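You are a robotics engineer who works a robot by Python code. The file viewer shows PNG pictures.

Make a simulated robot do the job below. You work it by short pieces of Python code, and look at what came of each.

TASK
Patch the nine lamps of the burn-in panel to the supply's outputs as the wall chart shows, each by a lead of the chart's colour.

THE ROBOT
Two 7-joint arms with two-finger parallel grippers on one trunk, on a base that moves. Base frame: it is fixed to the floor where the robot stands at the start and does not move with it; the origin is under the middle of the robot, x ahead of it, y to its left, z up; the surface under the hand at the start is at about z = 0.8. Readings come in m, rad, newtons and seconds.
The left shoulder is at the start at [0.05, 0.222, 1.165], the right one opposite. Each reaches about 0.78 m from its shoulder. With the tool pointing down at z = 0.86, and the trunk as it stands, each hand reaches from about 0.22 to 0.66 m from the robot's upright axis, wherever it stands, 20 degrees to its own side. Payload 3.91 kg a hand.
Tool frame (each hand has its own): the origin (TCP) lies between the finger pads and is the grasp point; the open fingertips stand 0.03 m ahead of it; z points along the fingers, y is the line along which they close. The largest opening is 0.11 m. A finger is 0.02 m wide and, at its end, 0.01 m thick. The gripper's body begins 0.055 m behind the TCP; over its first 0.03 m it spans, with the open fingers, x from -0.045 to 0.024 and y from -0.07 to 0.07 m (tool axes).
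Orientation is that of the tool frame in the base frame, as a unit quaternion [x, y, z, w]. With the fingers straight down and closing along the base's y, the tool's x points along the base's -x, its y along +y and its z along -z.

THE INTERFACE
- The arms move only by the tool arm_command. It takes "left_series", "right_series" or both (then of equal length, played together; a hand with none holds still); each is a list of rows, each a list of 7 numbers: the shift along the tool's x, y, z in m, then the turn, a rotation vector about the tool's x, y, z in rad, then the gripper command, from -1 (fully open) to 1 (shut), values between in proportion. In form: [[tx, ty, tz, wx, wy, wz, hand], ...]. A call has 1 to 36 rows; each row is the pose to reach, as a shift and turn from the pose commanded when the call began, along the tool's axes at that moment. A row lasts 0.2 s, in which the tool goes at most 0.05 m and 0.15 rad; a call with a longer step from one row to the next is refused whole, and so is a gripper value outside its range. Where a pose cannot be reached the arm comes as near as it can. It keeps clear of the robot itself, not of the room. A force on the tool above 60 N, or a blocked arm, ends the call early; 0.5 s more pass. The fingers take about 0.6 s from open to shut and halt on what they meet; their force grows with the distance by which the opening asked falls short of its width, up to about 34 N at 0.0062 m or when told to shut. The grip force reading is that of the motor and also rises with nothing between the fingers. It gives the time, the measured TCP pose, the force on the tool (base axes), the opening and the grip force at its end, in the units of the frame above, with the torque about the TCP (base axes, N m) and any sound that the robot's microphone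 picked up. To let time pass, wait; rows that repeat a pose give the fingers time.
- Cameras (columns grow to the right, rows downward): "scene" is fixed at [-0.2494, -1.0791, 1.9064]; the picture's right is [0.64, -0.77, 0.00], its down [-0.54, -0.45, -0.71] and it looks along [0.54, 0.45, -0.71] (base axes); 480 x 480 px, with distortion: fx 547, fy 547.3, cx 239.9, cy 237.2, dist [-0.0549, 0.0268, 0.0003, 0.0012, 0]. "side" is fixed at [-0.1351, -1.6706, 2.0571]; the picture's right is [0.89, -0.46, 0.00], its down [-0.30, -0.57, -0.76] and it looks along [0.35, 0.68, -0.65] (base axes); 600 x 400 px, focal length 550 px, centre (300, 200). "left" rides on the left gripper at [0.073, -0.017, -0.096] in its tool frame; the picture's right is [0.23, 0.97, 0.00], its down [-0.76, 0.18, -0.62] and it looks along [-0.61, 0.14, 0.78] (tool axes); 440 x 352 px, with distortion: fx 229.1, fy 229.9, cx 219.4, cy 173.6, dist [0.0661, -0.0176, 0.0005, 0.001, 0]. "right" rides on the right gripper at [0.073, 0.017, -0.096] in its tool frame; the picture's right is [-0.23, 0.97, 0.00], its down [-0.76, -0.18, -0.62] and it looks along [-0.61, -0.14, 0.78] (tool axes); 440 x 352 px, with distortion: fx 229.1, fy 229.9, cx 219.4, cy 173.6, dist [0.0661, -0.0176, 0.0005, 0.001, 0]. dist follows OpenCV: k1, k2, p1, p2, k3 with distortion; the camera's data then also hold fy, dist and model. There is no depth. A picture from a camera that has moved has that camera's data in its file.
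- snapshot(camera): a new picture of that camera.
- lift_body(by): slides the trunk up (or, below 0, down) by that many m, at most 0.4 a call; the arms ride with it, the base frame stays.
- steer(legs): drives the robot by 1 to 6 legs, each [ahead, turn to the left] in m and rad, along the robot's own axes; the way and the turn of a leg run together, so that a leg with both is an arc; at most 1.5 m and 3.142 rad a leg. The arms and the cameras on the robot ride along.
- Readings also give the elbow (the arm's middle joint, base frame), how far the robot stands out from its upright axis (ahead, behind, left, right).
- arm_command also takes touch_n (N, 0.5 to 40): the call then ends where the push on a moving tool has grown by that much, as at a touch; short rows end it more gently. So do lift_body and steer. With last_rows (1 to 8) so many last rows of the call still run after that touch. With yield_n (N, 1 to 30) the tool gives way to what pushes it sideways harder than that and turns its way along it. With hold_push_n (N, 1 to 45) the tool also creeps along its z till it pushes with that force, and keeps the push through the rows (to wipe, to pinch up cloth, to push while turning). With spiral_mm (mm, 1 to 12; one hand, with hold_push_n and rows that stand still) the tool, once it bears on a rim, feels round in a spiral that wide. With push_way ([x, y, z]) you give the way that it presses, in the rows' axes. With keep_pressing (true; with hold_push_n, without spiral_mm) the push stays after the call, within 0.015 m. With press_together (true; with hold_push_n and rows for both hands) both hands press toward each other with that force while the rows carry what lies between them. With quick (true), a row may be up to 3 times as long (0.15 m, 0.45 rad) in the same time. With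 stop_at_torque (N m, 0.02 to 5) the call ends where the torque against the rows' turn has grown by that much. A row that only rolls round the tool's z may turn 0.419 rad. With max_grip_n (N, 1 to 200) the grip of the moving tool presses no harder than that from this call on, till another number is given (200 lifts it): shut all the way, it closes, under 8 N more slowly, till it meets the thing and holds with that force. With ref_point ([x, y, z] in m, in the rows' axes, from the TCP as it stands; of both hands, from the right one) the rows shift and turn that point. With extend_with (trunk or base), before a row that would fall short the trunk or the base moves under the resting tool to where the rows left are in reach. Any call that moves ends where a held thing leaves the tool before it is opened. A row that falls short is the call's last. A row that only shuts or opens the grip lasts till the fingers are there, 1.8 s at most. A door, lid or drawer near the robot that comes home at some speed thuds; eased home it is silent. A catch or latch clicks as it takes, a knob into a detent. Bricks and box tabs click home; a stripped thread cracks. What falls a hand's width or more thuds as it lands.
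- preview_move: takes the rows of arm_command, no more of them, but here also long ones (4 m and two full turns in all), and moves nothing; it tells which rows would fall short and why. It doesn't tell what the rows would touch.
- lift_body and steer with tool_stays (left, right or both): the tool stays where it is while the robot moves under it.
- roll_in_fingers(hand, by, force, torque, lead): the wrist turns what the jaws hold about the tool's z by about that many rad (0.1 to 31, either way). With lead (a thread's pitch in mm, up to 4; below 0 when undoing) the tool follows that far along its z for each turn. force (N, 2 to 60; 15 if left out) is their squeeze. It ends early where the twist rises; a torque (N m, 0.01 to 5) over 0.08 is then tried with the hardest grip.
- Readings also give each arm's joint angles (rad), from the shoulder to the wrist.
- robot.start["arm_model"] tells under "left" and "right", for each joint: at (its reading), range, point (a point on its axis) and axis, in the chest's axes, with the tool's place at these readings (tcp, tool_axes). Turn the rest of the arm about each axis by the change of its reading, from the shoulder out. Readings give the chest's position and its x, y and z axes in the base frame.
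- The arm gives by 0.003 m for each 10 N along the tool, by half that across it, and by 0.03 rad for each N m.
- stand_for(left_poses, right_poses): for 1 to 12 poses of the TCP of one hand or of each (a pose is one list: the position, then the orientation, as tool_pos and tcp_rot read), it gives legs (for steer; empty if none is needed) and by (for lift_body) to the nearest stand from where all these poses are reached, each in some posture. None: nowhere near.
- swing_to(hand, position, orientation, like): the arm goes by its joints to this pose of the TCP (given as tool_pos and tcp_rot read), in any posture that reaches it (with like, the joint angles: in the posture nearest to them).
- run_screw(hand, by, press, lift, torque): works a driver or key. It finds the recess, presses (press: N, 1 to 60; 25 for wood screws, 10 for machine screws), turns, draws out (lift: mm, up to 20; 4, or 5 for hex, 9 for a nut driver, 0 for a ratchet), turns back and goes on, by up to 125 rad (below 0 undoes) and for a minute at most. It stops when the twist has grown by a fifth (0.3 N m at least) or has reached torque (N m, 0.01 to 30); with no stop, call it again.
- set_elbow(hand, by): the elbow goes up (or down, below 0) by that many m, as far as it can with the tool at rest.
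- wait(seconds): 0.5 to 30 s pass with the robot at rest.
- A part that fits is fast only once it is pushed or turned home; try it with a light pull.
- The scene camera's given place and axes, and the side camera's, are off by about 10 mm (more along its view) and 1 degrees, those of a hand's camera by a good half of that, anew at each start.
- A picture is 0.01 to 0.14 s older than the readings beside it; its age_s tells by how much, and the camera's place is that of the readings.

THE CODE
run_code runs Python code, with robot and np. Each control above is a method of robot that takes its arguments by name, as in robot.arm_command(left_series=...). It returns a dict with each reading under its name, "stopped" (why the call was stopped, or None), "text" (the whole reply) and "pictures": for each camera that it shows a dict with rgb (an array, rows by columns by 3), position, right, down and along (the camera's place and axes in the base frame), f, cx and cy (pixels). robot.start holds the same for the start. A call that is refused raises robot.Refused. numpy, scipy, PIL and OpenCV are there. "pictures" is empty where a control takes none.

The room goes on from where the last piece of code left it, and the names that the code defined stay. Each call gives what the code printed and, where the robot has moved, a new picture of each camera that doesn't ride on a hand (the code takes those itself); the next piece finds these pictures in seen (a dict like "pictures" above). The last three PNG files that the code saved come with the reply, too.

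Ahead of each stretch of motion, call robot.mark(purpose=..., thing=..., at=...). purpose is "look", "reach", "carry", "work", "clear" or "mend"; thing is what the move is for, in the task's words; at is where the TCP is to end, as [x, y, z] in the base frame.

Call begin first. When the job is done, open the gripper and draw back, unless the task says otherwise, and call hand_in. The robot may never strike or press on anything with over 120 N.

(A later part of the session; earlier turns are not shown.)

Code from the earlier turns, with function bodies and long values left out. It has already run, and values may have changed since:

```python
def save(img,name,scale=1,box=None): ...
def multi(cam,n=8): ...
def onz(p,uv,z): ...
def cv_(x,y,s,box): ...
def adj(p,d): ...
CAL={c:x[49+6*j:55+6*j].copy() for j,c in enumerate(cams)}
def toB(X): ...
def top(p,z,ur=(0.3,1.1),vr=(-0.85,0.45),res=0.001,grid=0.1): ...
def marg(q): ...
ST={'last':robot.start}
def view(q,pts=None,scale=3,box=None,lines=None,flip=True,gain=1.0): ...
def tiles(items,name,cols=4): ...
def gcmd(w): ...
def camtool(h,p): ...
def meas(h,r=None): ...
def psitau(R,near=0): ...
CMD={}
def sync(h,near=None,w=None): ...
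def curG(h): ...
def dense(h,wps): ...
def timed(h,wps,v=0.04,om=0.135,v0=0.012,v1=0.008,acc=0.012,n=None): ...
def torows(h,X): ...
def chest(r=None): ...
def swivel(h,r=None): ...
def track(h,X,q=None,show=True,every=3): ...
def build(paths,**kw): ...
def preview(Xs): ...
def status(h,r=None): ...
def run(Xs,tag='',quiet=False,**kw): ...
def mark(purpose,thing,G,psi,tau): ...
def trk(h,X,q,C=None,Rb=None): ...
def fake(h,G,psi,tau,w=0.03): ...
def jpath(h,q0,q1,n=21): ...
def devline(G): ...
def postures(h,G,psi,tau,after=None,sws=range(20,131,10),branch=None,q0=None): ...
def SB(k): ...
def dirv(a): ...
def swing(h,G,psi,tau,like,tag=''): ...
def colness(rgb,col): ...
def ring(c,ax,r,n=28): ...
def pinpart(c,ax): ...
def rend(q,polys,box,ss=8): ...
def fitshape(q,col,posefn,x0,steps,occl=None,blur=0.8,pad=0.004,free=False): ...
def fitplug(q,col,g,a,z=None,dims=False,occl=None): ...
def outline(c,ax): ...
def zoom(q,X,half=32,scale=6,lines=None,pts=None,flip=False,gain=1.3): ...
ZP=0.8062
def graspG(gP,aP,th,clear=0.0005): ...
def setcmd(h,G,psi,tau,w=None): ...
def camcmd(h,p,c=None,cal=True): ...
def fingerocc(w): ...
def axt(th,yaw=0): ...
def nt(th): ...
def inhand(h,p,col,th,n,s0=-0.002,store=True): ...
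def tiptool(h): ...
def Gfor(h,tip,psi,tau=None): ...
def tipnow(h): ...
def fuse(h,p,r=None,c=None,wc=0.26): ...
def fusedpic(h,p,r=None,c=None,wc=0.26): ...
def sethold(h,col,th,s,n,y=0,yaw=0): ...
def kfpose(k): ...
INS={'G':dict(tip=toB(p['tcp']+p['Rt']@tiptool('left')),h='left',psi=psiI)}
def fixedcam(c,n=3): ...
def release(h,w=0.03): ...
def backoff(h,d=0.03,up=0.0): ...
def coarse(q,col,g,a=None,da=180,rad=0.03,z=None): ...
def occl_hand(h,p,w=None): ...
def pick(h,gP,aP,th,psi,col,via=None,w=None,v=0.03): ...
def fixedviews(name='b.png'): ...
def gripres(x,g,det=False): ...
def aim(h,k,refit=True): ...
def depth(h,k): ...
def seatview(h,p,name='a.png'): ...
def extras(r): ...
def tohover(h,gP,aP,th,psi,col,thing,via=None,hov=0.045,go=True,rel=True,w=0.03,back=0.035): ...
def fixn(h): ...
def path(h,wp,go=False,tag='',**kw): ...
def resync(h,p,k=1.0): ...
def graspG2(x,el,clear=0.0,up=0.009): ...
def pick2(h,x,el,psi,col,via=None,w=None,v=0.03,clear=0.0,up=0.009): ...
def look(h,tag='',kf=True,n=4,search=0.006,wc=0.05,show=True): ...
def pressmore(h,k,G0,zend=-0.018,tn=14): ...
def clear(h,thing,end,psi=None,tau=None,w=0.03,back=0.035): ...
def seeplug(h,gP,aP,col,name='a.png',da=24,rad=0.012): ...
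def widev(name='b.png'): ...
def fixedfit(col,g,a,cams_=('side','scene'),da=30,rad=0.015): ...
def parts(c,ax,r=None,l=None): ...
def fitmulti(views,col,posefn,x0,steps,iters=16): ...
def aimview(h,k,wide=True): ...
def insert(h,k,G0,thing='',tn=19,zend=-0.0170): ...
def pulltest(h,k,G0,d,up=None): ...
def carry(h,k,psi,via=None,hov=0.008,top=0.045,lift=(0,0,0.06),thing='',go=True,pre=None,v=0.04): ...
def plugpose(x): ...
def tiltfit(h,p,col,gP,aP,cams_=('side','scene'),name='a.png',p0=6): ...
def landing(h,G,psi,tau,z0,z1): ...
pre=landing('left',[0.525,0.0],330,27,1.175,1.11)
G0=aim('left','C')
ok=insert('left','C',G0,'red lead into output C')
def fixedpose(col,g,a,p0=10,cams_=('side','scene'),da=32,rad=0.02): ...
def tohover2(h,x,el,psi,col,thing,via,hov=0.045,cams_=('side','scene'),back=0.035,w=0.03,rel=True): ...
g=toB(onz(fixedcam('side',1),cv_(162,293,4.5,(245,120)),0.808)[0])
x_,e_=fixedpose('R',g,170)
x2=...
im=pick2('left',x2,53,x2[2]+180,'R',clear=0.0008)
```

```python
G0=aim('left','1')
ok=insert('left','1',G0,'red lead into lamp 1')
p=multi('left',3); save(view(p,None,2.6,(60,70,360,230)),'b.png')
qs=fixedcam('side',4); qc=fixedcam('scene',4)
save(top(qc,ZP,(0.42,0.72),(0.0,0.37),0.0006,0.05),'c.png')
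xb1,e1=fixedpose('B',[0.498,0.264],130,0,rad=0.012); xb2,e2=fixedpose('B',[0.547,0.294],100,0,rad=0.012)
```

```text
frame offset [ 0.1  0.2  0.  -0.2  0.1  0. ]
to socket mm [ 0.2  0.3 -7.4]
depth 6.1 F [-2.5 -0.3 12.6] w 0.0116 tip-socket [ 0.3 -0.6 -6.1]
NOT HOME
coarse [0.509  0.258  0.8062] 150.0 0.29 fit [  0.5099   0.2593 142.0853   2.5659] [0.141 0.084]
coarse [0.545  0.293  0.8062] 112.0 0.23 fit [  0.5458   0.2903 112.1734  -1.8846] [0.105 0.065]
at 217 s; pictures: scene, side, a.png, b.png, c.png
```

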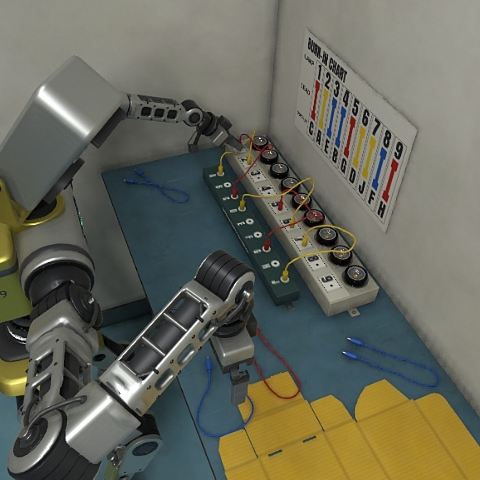

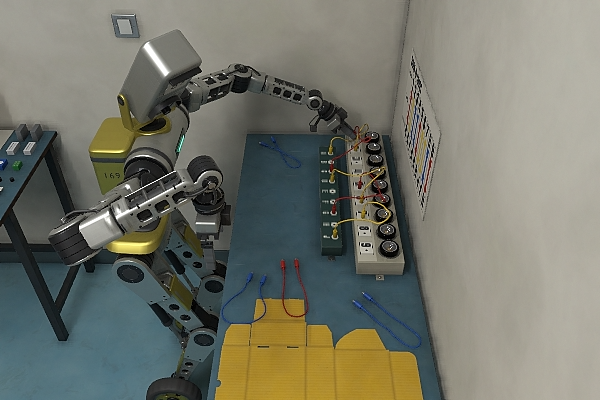

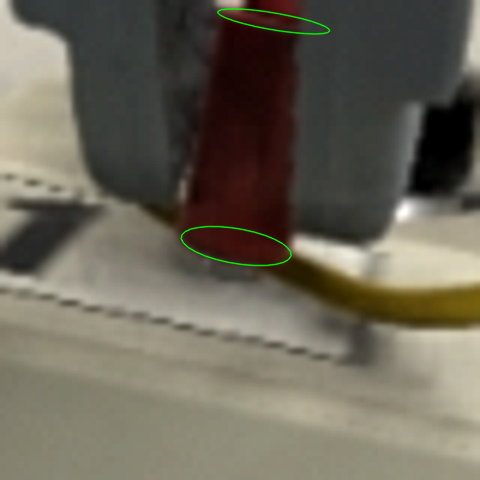

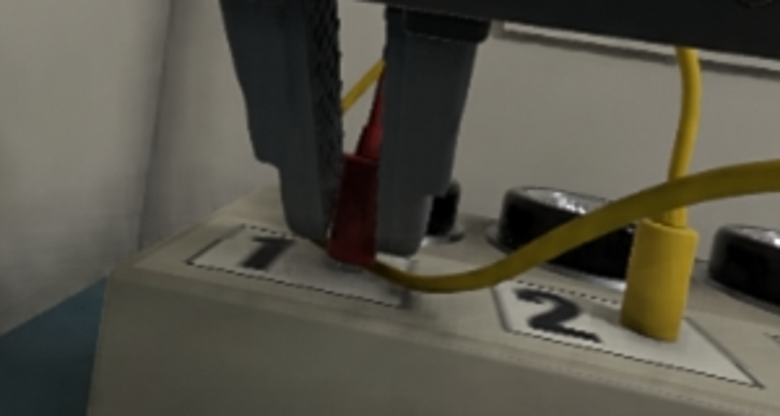

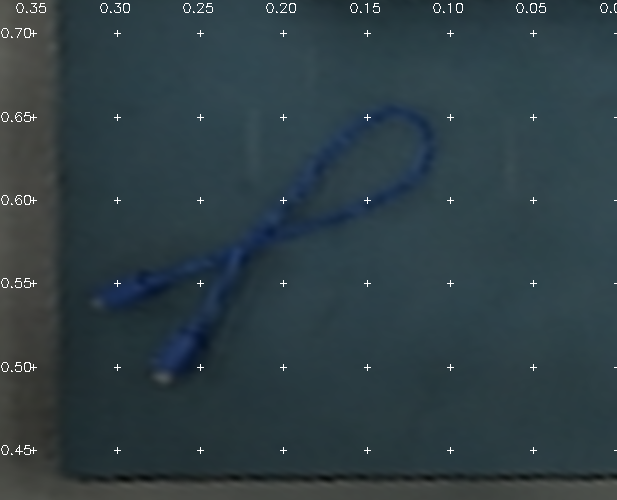

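```python
c=CMD['left']; psi,tau=c['psi'],c['tau']
mark('mend','yellow cord under the red plug at lamp 1',G0+[-0.02,0.013,0.006],psi,tau)
pts=[[0,0,-0.009],[0,0,-0.002],[0,0,0.004],[-0.004,0.003,0.007],[-0.011,0.008,0.007],[-0.017,0.011,0.007],[-0.021,0.013,0.007]]
run({'left':np.array([np.r_[G0+a,psi,tau,0.0] for a in np.array(pts)])},'mend 1')
p=multi('left',3); tiles([view(p,None,2.6,(60,70,360,230)),view(multi('side',2),None,6,(315,105,395,174),flip=False)],'b.png',2)
```

```text
left G [0.8387 0.2465 0.8827] psi 357.9 tau 44.8 err mm [-2.1 -0.  -0.2] w 0.0116 gf 34.2 F [-0.7 -0.4 -0.2] 
   q [1.361, 1.121, -1.693, 1.114, 1.679, -0.471, -0.07] elbow [0.411 0.234 1.13 ] chest z 1.1613
at 219 s; pictures: scene, side, b.png
```

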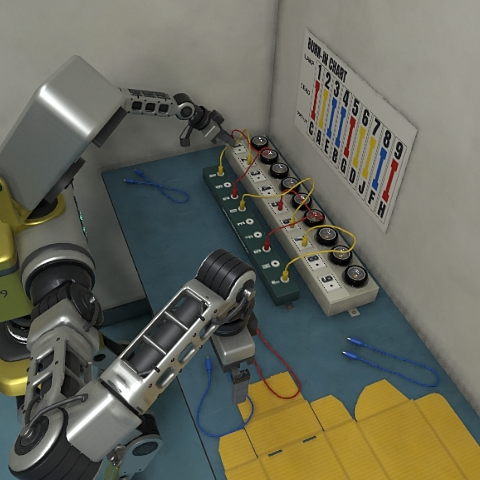

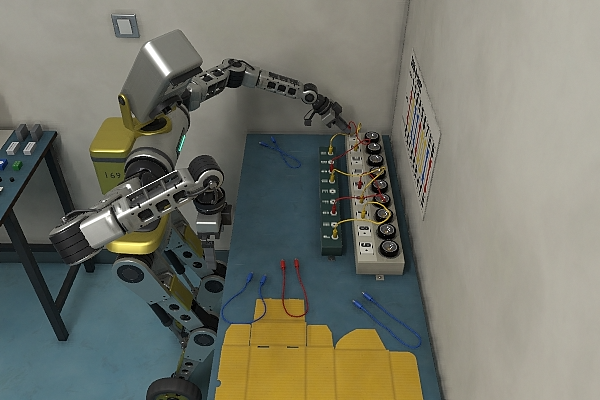

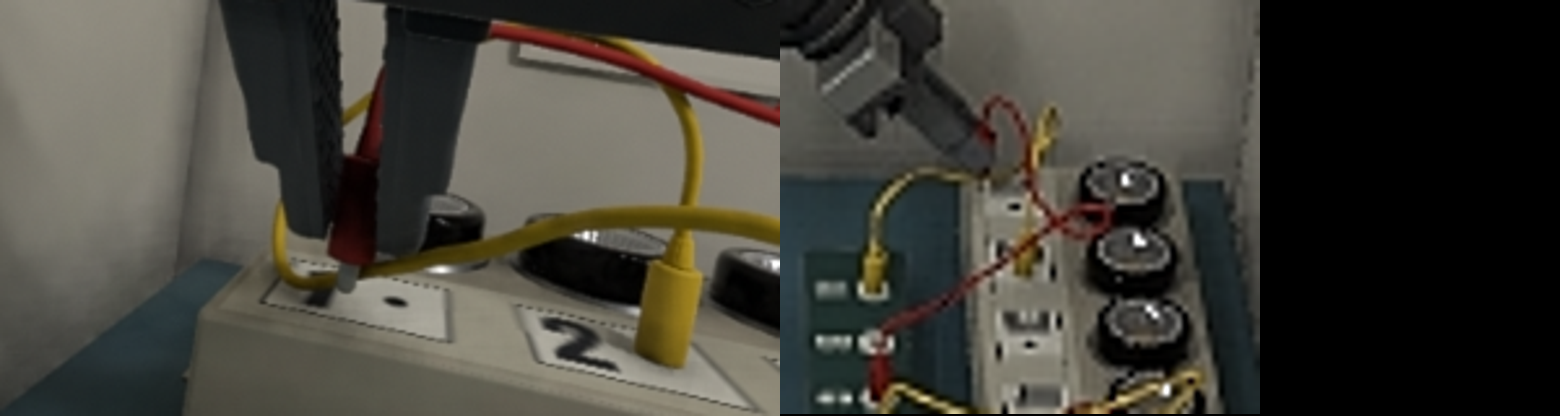

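```python
Gb=G0+[-0.10,0.012,0.007]
mark('mend','yellow cord under the red plug at lamp 1',Gb,psi,tau)
path('left',[(Gb,357,None,None)],True,'mend 1',v=0.018,v0=0.008,v1=0.008)
p=multi('left',3); tiles([view(p,None,2.0,(30,30,410,260)),view(multi('side',2),None,4.5,(285,85,395,187),flip=False),view(multi('scene',2),None,4,(175,85,300,200),flip=False)],'b.png',3)
```

```text
my track: margin 0.90 dq 0.09 elbow v 0.26 z 1.13 end [ 1.2   1.39 -1.54  1.48  1.44 -0.46  0.13]
5 rows: every row is in reach
left G [0.7615 0.2461 0.8829] psi 357.1 tau 44.6 err mm [-0.2  0.6 -0. ] w 0.0116 gf 34.2 F [0.1 0.4 0. ] 
   q [1.407, 1.388, -1.784, 1.48, 1.485, -0.417, 0.126] elbow [0.338 0.264 1.143] chest z 1.1613
at 220 s; pictures: scene, side
```

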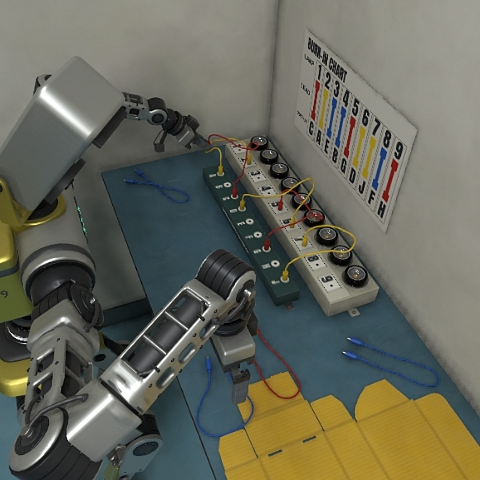

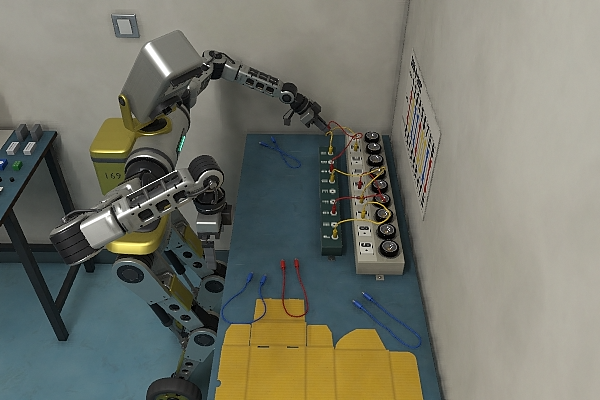

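```python
p=multi('left',3); save(view(p,None,2.4,(30,0,410,260)),'c.png')
tiles([view(multi('side',2),None,7,(295,100,390,180),flip=False),view(multi('scene',2),None,6,(180,110,290,203),flip=False)],'d.png',2)
```

```text
at 220 s; pictures: c.png, d.png
```

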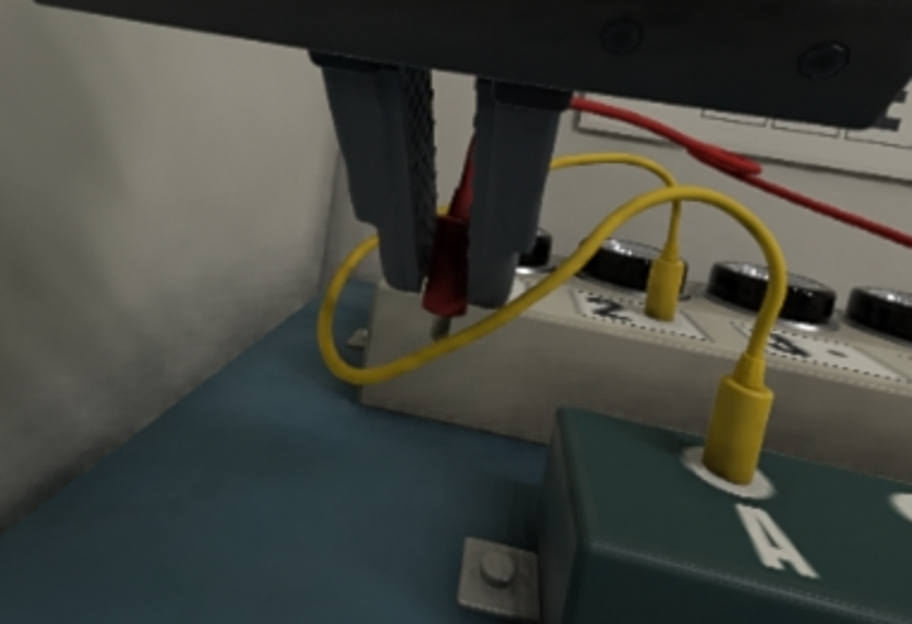

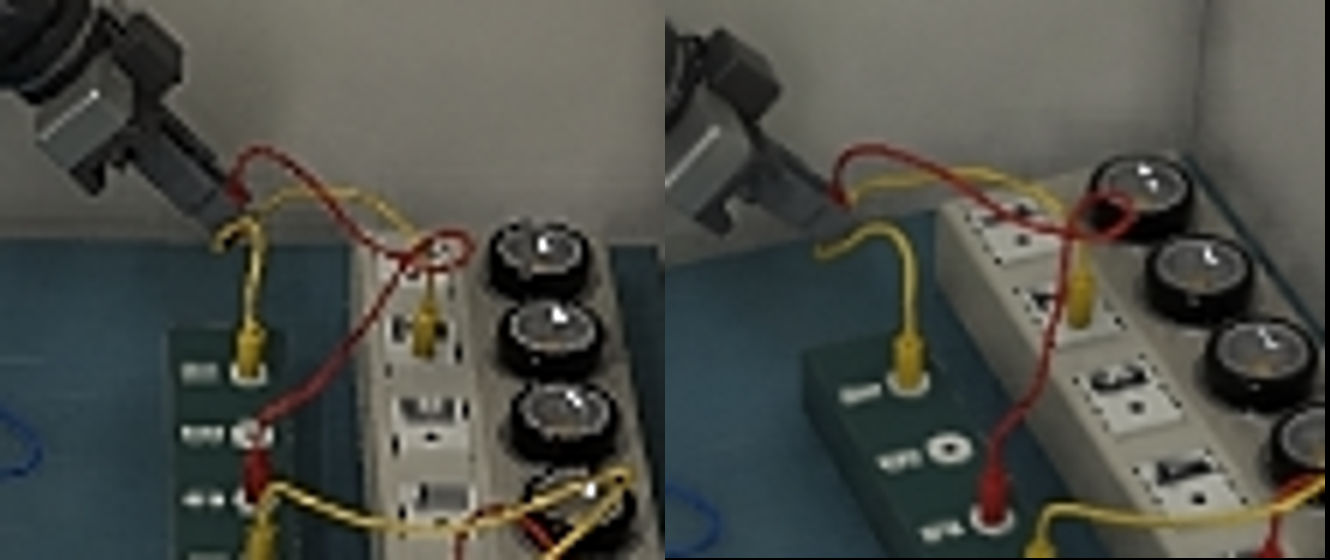

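```python
Gh=G0+[0,0,0.006]
mark('mend','red lead to lamp 1',Gh,psi,tau)
path('left',[(G0+[-0.04,0.004,0.007],358,None,None),(Gh,358,None,None)],True,'mend 1',v=0.018,v0=0.008,v1=0.002,acc=0.003)
p=aimview('left','1')
```

```text
my track: margin 0.78 dq 0.08 elbow v 0.26 z 1.13 end [ 1.41  1.02 -1.77  1.01  1.75 -0.46 -0.09]
9 rows: every row is in reach
left G [0.8599 0.2332 0.8825] psi 358.0 tau 44.8 err mm [-1.9 -0.3  0.6] w 0.0116 gf 33.9 F [-0.2 -0.1 -0.5] 
   q [1.405, 1.04, -1.751, 1.042, 1.705, -0.468, -0.058] elbow [0.431 0.22  1.128] chest z 1.1584
fused TCP minus commanded (mm) [-1.5 -0.4  0.4] rot (mrad) [ 0.3 -1.9  0.8]
seen 1 tip-socket by pose [-1.2 -0.   7. ]
socket seen - model [1.6 0.1 0. ]
at 222 s; pictures: scene, side, a.png
```

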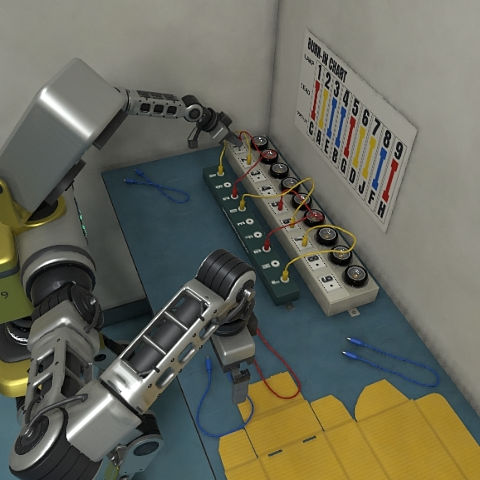

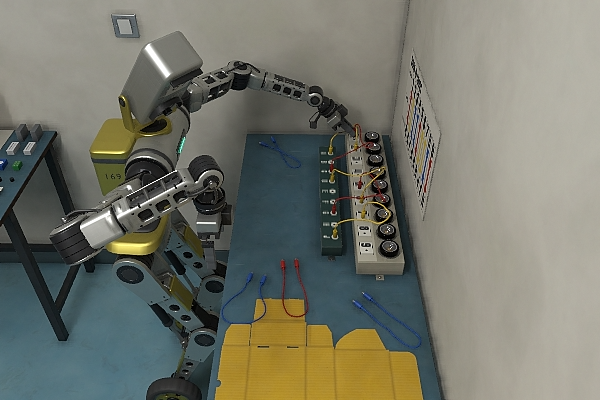

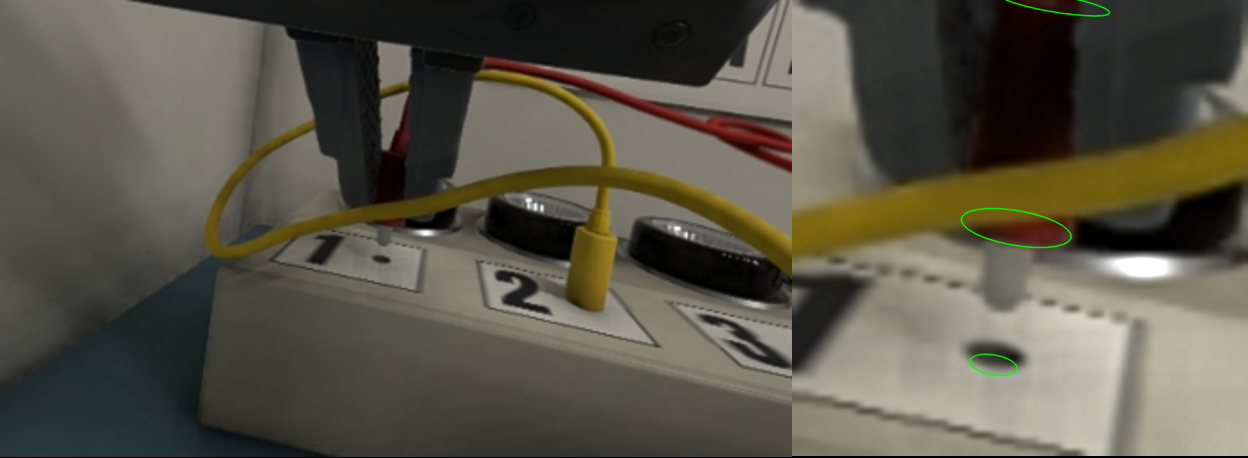

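```python
Gp=G0.copy(); G1=aim('left','1'); print((G1-Gp)*1000)
G0=np.r_[(Gp[:2]+G1[:2])/2,G1[2]]
ok=insert('left','1',G0,'red lead into lamp 1')
if ok:
    for nm,xb,el in [('B1a',xb1,50),('B1a',xb1,60),('B1b',xb2,48)]:
        print(nm,el); PO=postures('left',graspG2([xb[0],xb[1],xb[2],0],el),xb[2]+180,el-90,sws=range(60,200,20),branch='n')
```

```text
frame offset [ 0.1 -0.4 -0.1  0.4  0.1  0. ]
to socket mm [ 1.4  0.  -6.5]
[ 1.4011  0.0108 -0.5177]
  >> heard : snap
depth 9.2 F [-2.9 -0.8 10.1] w 0.0116 tip-socket [ 0.8  0.7 -9.2]
after pull: depth 8.6 F [-0.4  1.6  0.5] tip-socket [ 0.1 -0.4 -8.6]
after pull: depth 8.1 F [-2.3  1.5 -3.2] tip-socket [ 0.2 -0.3 -8.1]
HOLDS
B1a 50
n100   [ 0.99  1.23 -1.43  1.55  1.18 -1.83 -0.29] m 0.17 E [0.37 0.25 1.09] | swing dq 1.4 dev 0.07 zmin 0.76 Ev 0.25
n120   [ 1.62  1.16 -2.28  1.55  1.44 -1.59 -0.22] m 0.29 E [0.4  0.24 1.15] | swing dq 1.1 dev 0.06 zmin 0.78 Ev 0.24
B1a 60
n80    [ 0.26  1.17 -0.46  1.64  0.96 -1.92 -0.43] m 0.09 E [0.32 0.25 1.04] | swing dq 1.5 dev 0.10 zmin 0.75 Ev 0.25
n100   [ 0.9   1.34 -1.31  1.64  1.22 -1.69 -0.31] m 0.32 E [0.34 0.26 1.11] | swing dq 1.2 dev 0.07 zmin 0.77 Ev 0.26
n120   [ 1.82  1.26 -2.44  1.64  1.46 -1.44 -0.25] m 0.13 E [0.37 0.25 1.17] | swing dq 1.0 dev 0.04 zmin 0.79 Ev 0.25
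n140*  [-1.06  2.11  0.21  1.64  1.69 -1.18 -0.25] m 0.09 E [0.41 0.23 1.22] | swing dq 2.4 dev 0.12 zmin 0.74 Ev 0.27
n160*  [-1.03  2.36 -0.05  1.64  1.96 -0.93 -0.33] m 0.13 E [0.46 0.18 1.25] | swing dq 2.4 dev 0.16 zmin 0.75 Ev 0.27
B1b 48
n80    [ 0.35  1.12 -0.61  1.66  0.57 -1.89 -0.87] m 0.11 E [0.33 0.24 1.03] | swing dq 1.4 dev 0.11 zmin 0.74 Ev 0.24
n100   [ 0.92  1.26 -1.39  1.66  0.85 -1.72 -0.67] m 0.28 E [0.36 0.25 1.09] | swing dq 1.3 dev 0.08 zmin 0.76 Ev 0.25
n120   [ 1.64  1.18 -2.31  1.66  1.09 -1.51 -0.52] m 0.25 E [0.39 0.24 1.15] | swing dq 1.1 dev 0.06 zmin 0.78 Ev 0.24
at 228 s; pictures: scene, side, a.png
```

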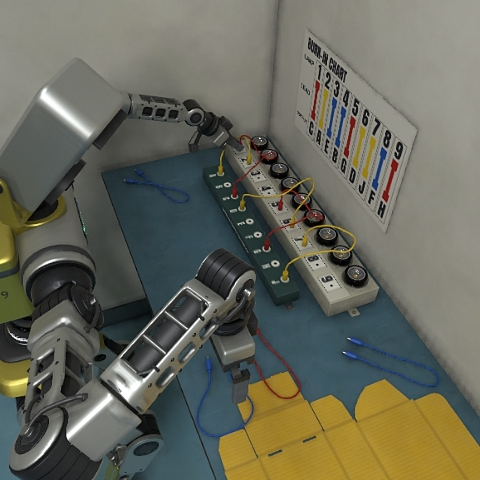

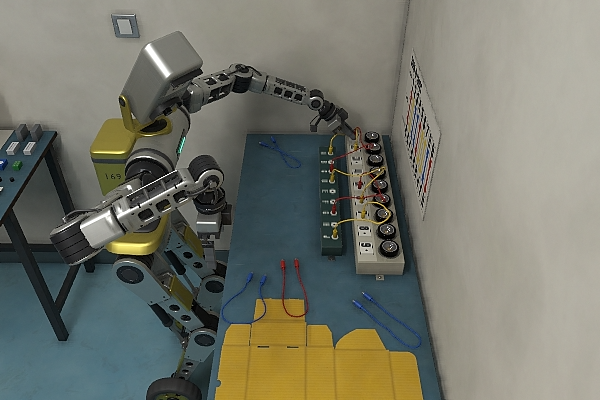

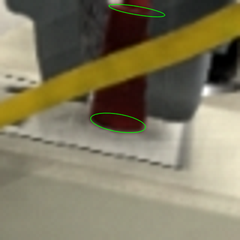

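```python
xb=[xb1[0],xb1[1],xb1[2],0]
x2=tohover2('left',xb,50,xb[2]+180,'B','blue lead for lamp 4',[([0.74,0.225,0.98],350,28,None),([0.60,0.22,0.97],332,-12,None)],back=0.06,cams_=('scene',))
tiles([view(multi('side',2),None,5,(250,100,400,200),flip=False),view(multi('scene',2),None,4.5,(170,100,320,211),flip=False)],'c.png',2)
```

```text
my track: margin 0.10 dq 0.23 elbow v 0.26 z 1.12 end [ 1.65  1.25 -2.13  1.63  1.39 -1.76 -0.25]
19 rows: every row is in reach
left G [0.5079 0.2599 0.8501] psi 322.3 tau -39.9 err mm [-1.  -0.1 -1.3] w 0.0297 gf 0.1 F [-0.3  0.5  0.7] 
   q [1.529, 1.267, -1.986, 1.627, 1.353, -1.791, -0.253] elbow [0.372 0.255 1.144] chest z 1.16
fused TCP minus commanded (mm) [-1.3  0.2 -2. ] rot (mrad) [-2.6 -0.9  3.4]
u 0.5087 v 0.2615 heading 147.2 pitch -1.5 shifts [1.7 0.8] [0.085 0.081]
at 233 s; pictures: scene, side, b.png, c.png
```

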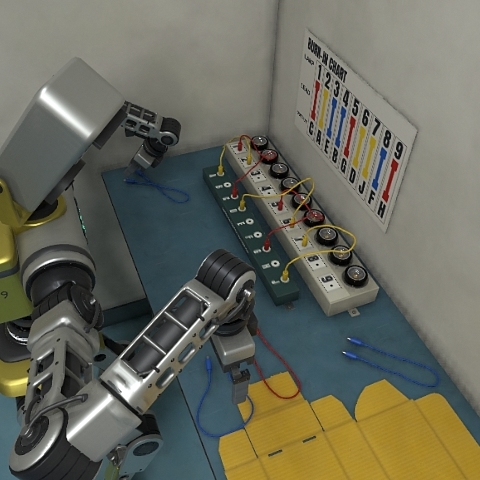

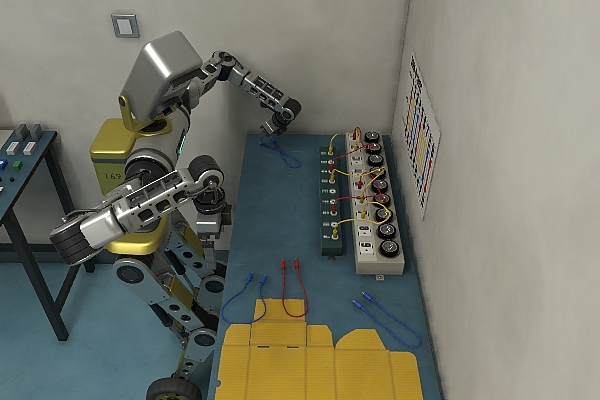

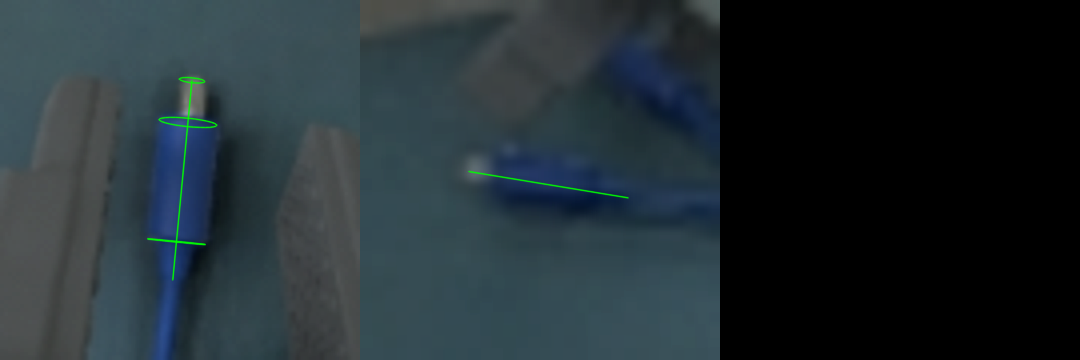

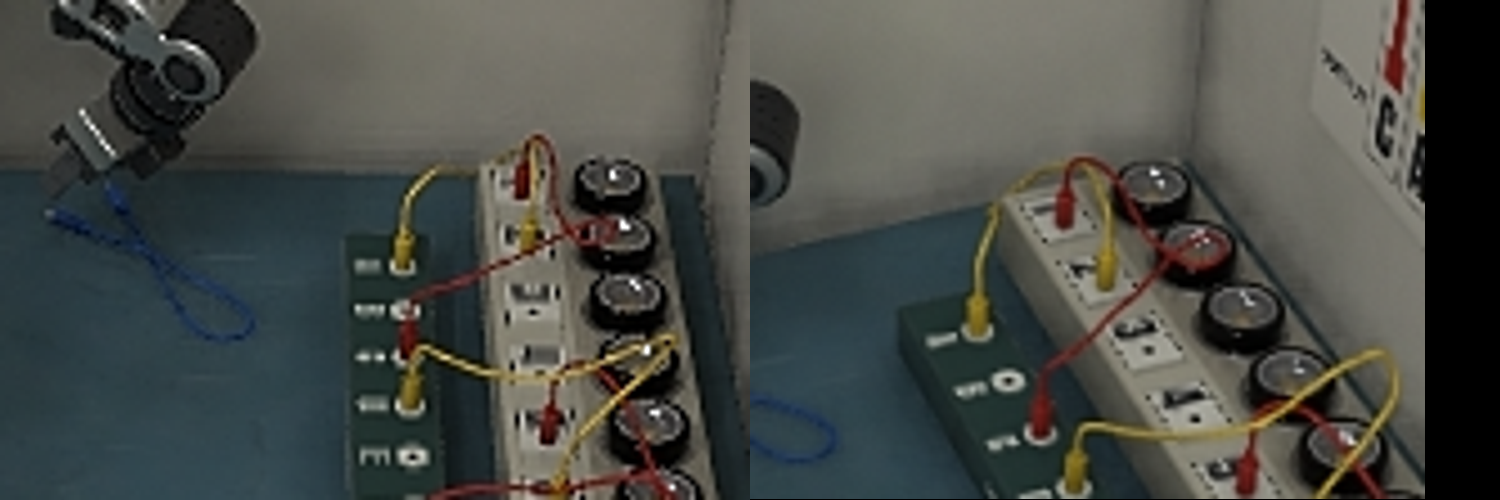

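```python
x2[3]=0
im=pick2('left',x2,50,x2[2]+180,'B',w=0.026,clear=0.0005); save(im,'b.png',0.4)
if 0.0095<ST['last']['left_grip_width']<0.013:
    via=[([0.54,0.19,1.01],330,5,None),([0.545,0.12,1.115],335,27,None),([0.55,0.02,1.12],338,30,None),([0.66,0.05,1.01],348,40,None)]
    p=carry('left','B',358,via=via,lift=(0.008,-0.008,0.06),top=0.05,thing='blue lead to output B',v=0.03)
    if p is not None: tiles([view(multi('side',1),None,4.5,(245,120,395,230),flip=False),view(multi('scene',1),None,4,(140,125,310,249),flip=False)],'c.png',2)
```

```text
7 rows: every row is in reach
left G [0.5072 0.2628 0.8055] psi 327.3 tau -39.8 err mm [-0.4  0.6 -1.4] w 0.0113 gf 34.1 F [ 0.5  0.1 -0.2] 
   q [1.414, 1.199, -1.993, 1.491, 1.395, -1.679, -0.213] elbow [0.385 0.246 1.13 ] chest z 1.16
fused TCP minus commanded (mm) [-0.9  0.8 -0.4] rot (mrad) [-2.1 -2.2  1.6]
in hand: s -2.4 y -0.3 mm yaw -0.3  err 0.155  n -0.5
Fz 0.1  theta 50.0  n -0.5  s expected -2.5
my track: margin 0.04 dq 1.73 elbow v 0.27 z 1.02 end [ 0.35  1.05 -0.54  1.81  0.59 -0.8   0.64]
32 rows: every row is in reach
left G [0.7671 0.1036 0.8673] psi 358.0 tau 50.1 err mm [-0.7 -1.3  0.1] w 0.0113 gf 33.5 F [-1.2 -0.1 -0.6] 
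   q [1.358, 1.243, -1.82, 1.817, 0.459, -0.578, 1.248] elbow [0.375 0.251 1.128] chest z 1.1584
fused TCP minus commanded (mm) [-0.1 -0.9  0.1] rot (mrad) [ 1.9 -3.  -0.3]
seen B tip-socket by pose [ 0.  -0.8  8.2]
socket seen - model [-1.  -0.3  0. ]
at 242 s; pictures: scene, side, b.png, a.png, c.png
```

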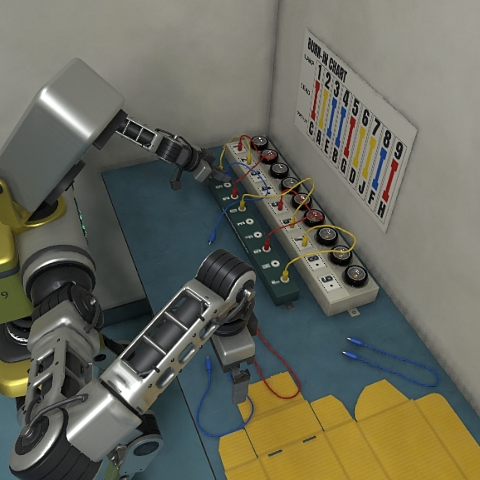

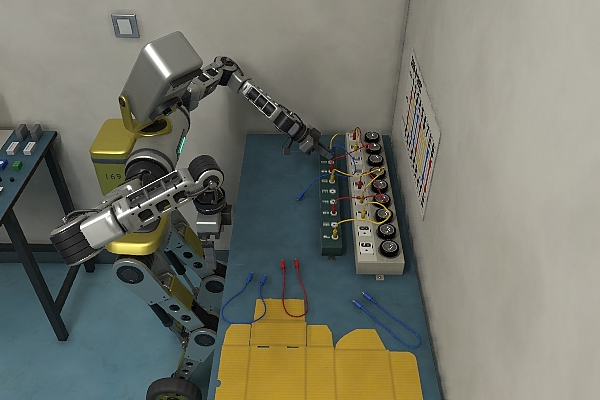

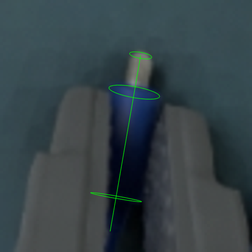

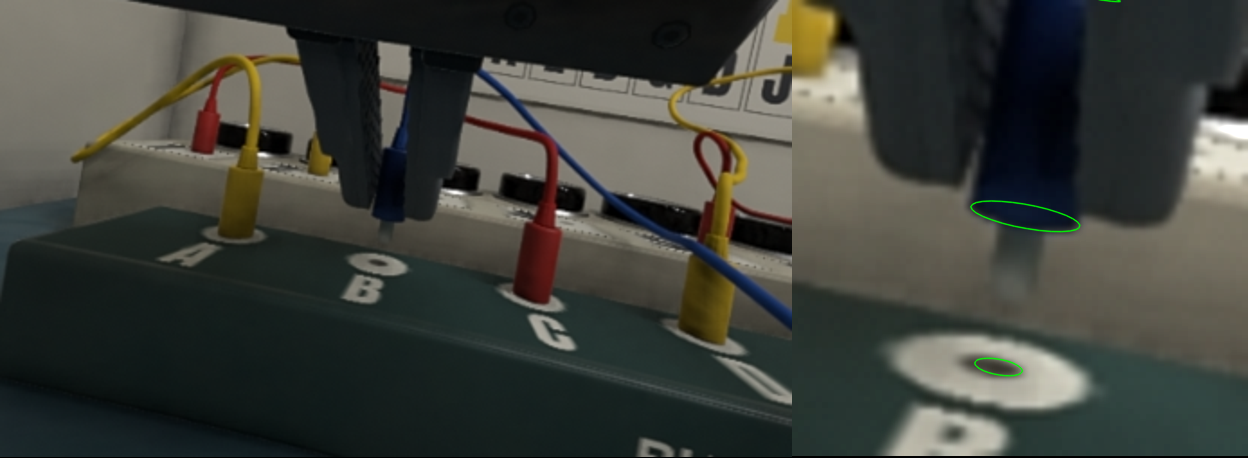

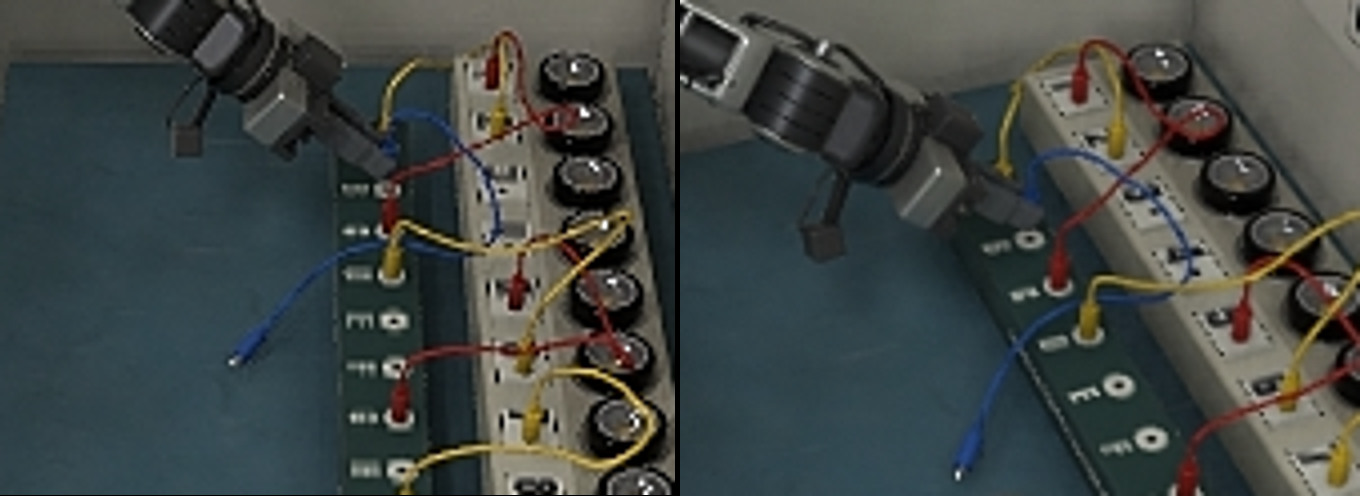

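```python
G0=aim('left','B')
ok=insert('left','B',G0,'blue lead into output B')
g=toB(onz(fixedcam('side',1),cv_(247,348,4.5,(245,120)),0.812)[0]); print(g)
x_,e_=fixedpose('B',g,-135,22)
qs=fixedcam('side',3); qc=fixedcam('scene',3); c_,a_=plugpose(x_)
tiles([view(qs,None,8,(285,140,370,212),lines=outline(c_,a_)[2:3],flip=False),view(qc,None,6,(195,160,295,256),lines=outline(c_,a_)[2:3],flip=False)],'b.png',2)
```

```text
frame offset [ 0.1  0.2  0.1 -0.2  0.1  0. ]
to socket mm [-0.1  0.7 -8.4]
  >> heard : snap
depth 7.5 F [-1.8  1.3 14.3] w 0.0113 tip-socket [-1.4  0.1 -7.5]
NOT HOME
[ 0.6566 -0.0658  0.812 ]
coarse [ 0.6566 -0.0518  0.8062] -123.0 0.28 fit [   0.6584   -0.0539 -134.8558   19.7296] [0.125 0.091]
at 246 s; pictures: scene, side, a.png, b.png
```

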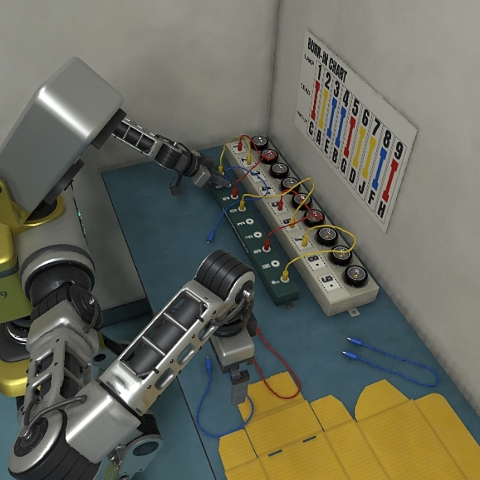

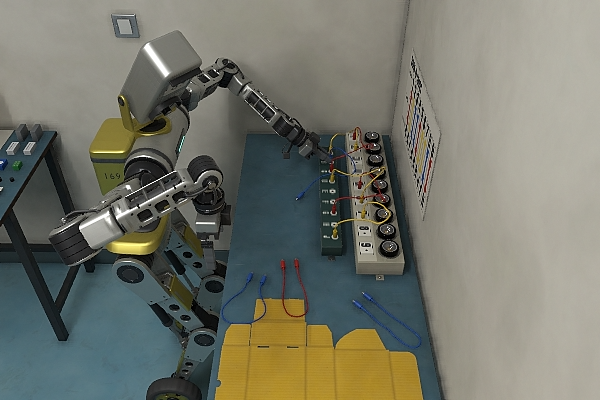

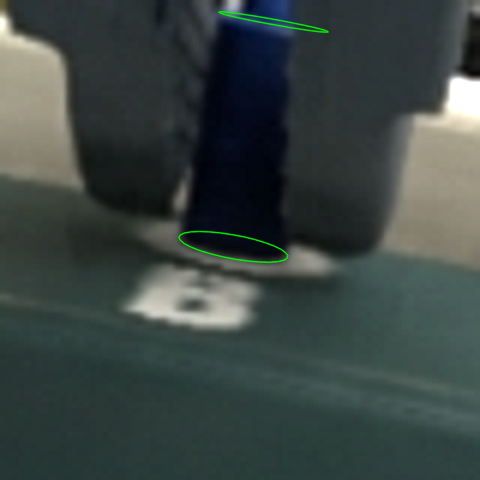

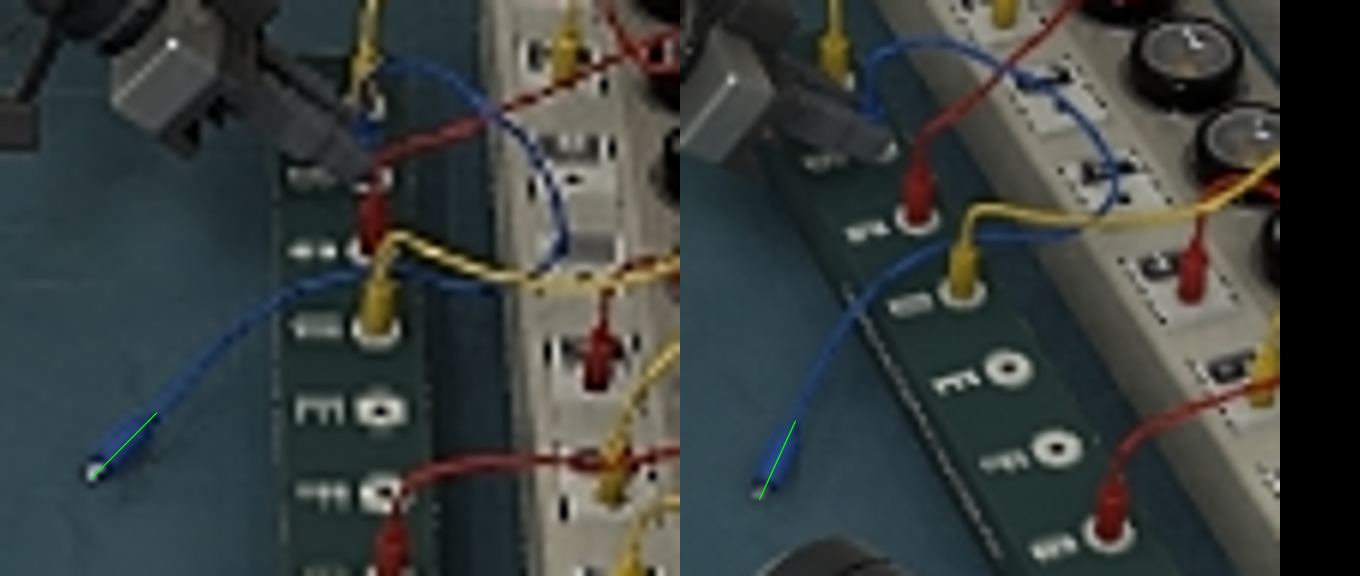

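```python
ok=pulltest('left','B',G0,7.5)
if ok:
    INS.pop('B')
    x2=tohover2('left',x_,66,x_[2]+540,'B','other plug of the blue lead for lamp 4',[([0.70,0.05,0.95],372,25,None)])
```

```text
after pull: depth 9.3 F [ 1.3  0.2 -3.7] tip-socket [-0.7  0.5 -9.3]
HOLDS
my track: margin 0.45 dq 0.25 elbow v 0.26 z 1.10 end [ 1.32  0.77 -1.54  1.4   1.83 -1.46  1.38]
17 rows: every row is in reach
left G [ 0.657  -0.0564  0.8488] psi 405.2 tau -24.2 err mm [-1.6 -2.6 -0.3] w 0.0302 gf 0.2 F [ 0.6 -0.6 -0.2] 
   q [1.36, 0.771, -1.623, 1.41, 1.876, -1.415, 1.375] elbow [0.486 0.165 1.115] chest z 1.164
fused TCP minus commanded (mm) [-1.6 -1.9  0.5] rot (mrad) [-2.3  0.1  1.3]
u 0.6571 v -0.0529 heading -135.2 pitch 20.3 shifts [ 1.4  0.2  1.4 -0.8] [0.067 0.155 0.095]
at 251 s; pictures: scene, side, a.png, b.png
```

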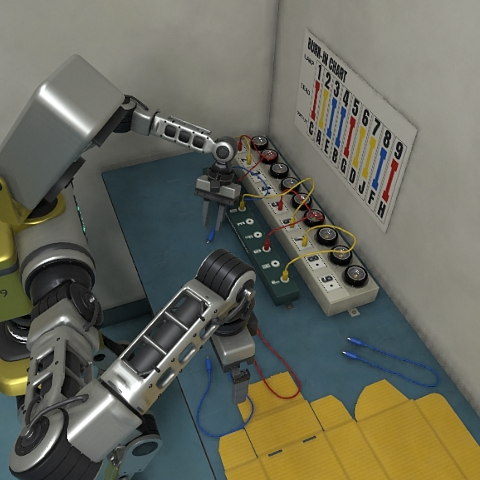

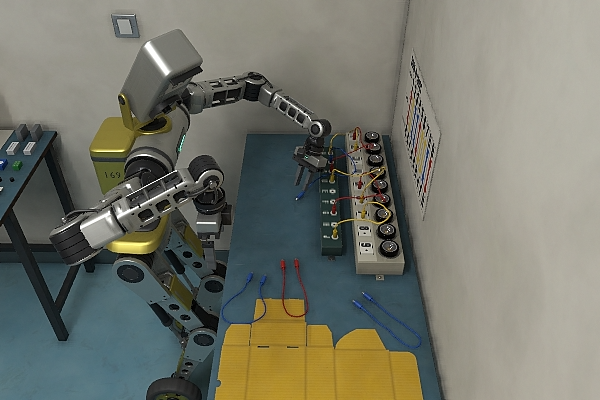

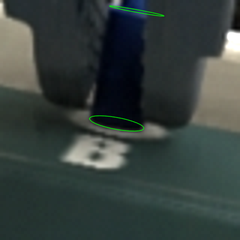

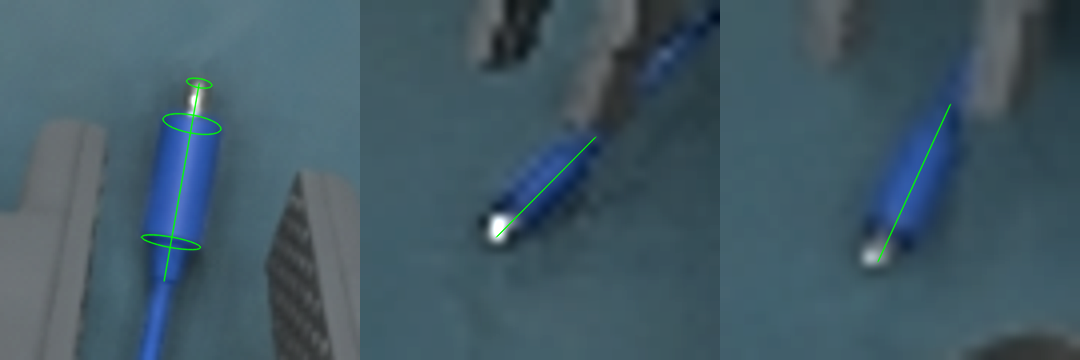

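```python
im=pick2('left',x2,64,x2[2]+540,'B',clear=0.002); save(im,'b.png',0.4)
if 0.0095<ST['last']['left_grip_width']<0.013:
    p=carry('left','4',362,via=[([0.73,0.015,0.98],380,12,None)],thing='blue lead to lamp 4',top=0.085,lift=(0,0.008,0.07))
    tiles([view(multi('side',2),None,5,(290,110,410,220),flip=False),view(multi('scene',2),None,5,(195,115,335,225),flip=False)],'c.png',2)
```

```text
7 rows: every row is in reach
left G [ 0.6553 -0.0531  0.8061] psi 404.8 tau -25.9 err mm [-1.3  0.3 -0.2] w 0.011 gf 34.6 F [-1.3  0.1  0.2] 
   q [1.269, 0.731, -1.623, 1.309, 1.869, -1.372, 1.286] elbow [0.489 0.157 1.094] chest z 1.164
fused TCP minus commanded (mm) [-1.3  0.2 -0.8] rot (mrad) [-0.2 -1.5 -0.5]
in hand: s -2.2 y -0.1 mm yaw -1.0  err 0.169  n 3.5
Fz -0.2  theta 43.7  n 3.8  s expected -2.9
my track: margin 0.44 dq 0.14 elbow v 0.19 z 1.10 end [ 1.33  0.78 -1.62  1.44  0.76 -0.84  1.05]
19 rows: every row is in reach
left G [0.864  0.0086 0.8822] psi 362.0 tau 43.8 err mm [-0.5 -2.5 -0.4] w 0.0116 gf 33.9 F [-0.  -0.4 -0.2] 
   q [1.407, 0.778, -1.717, 1.447, 0.789, -0.812, 1.103] elbow [0.486 0.17  1.121] chest z 1.1603
fused TCP minus commanded (mm) [-0.6 -1.8 -0.1] rot (mrad) [-2.9 -3.3  1.1]
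seen 34 tip-socket by pose [-0.5 -1.9  7.9]
socket seen - model [-1.8 -0.3  0. ]
at 258 s; pictures: scene, side, b.png, a.png, c.png
```

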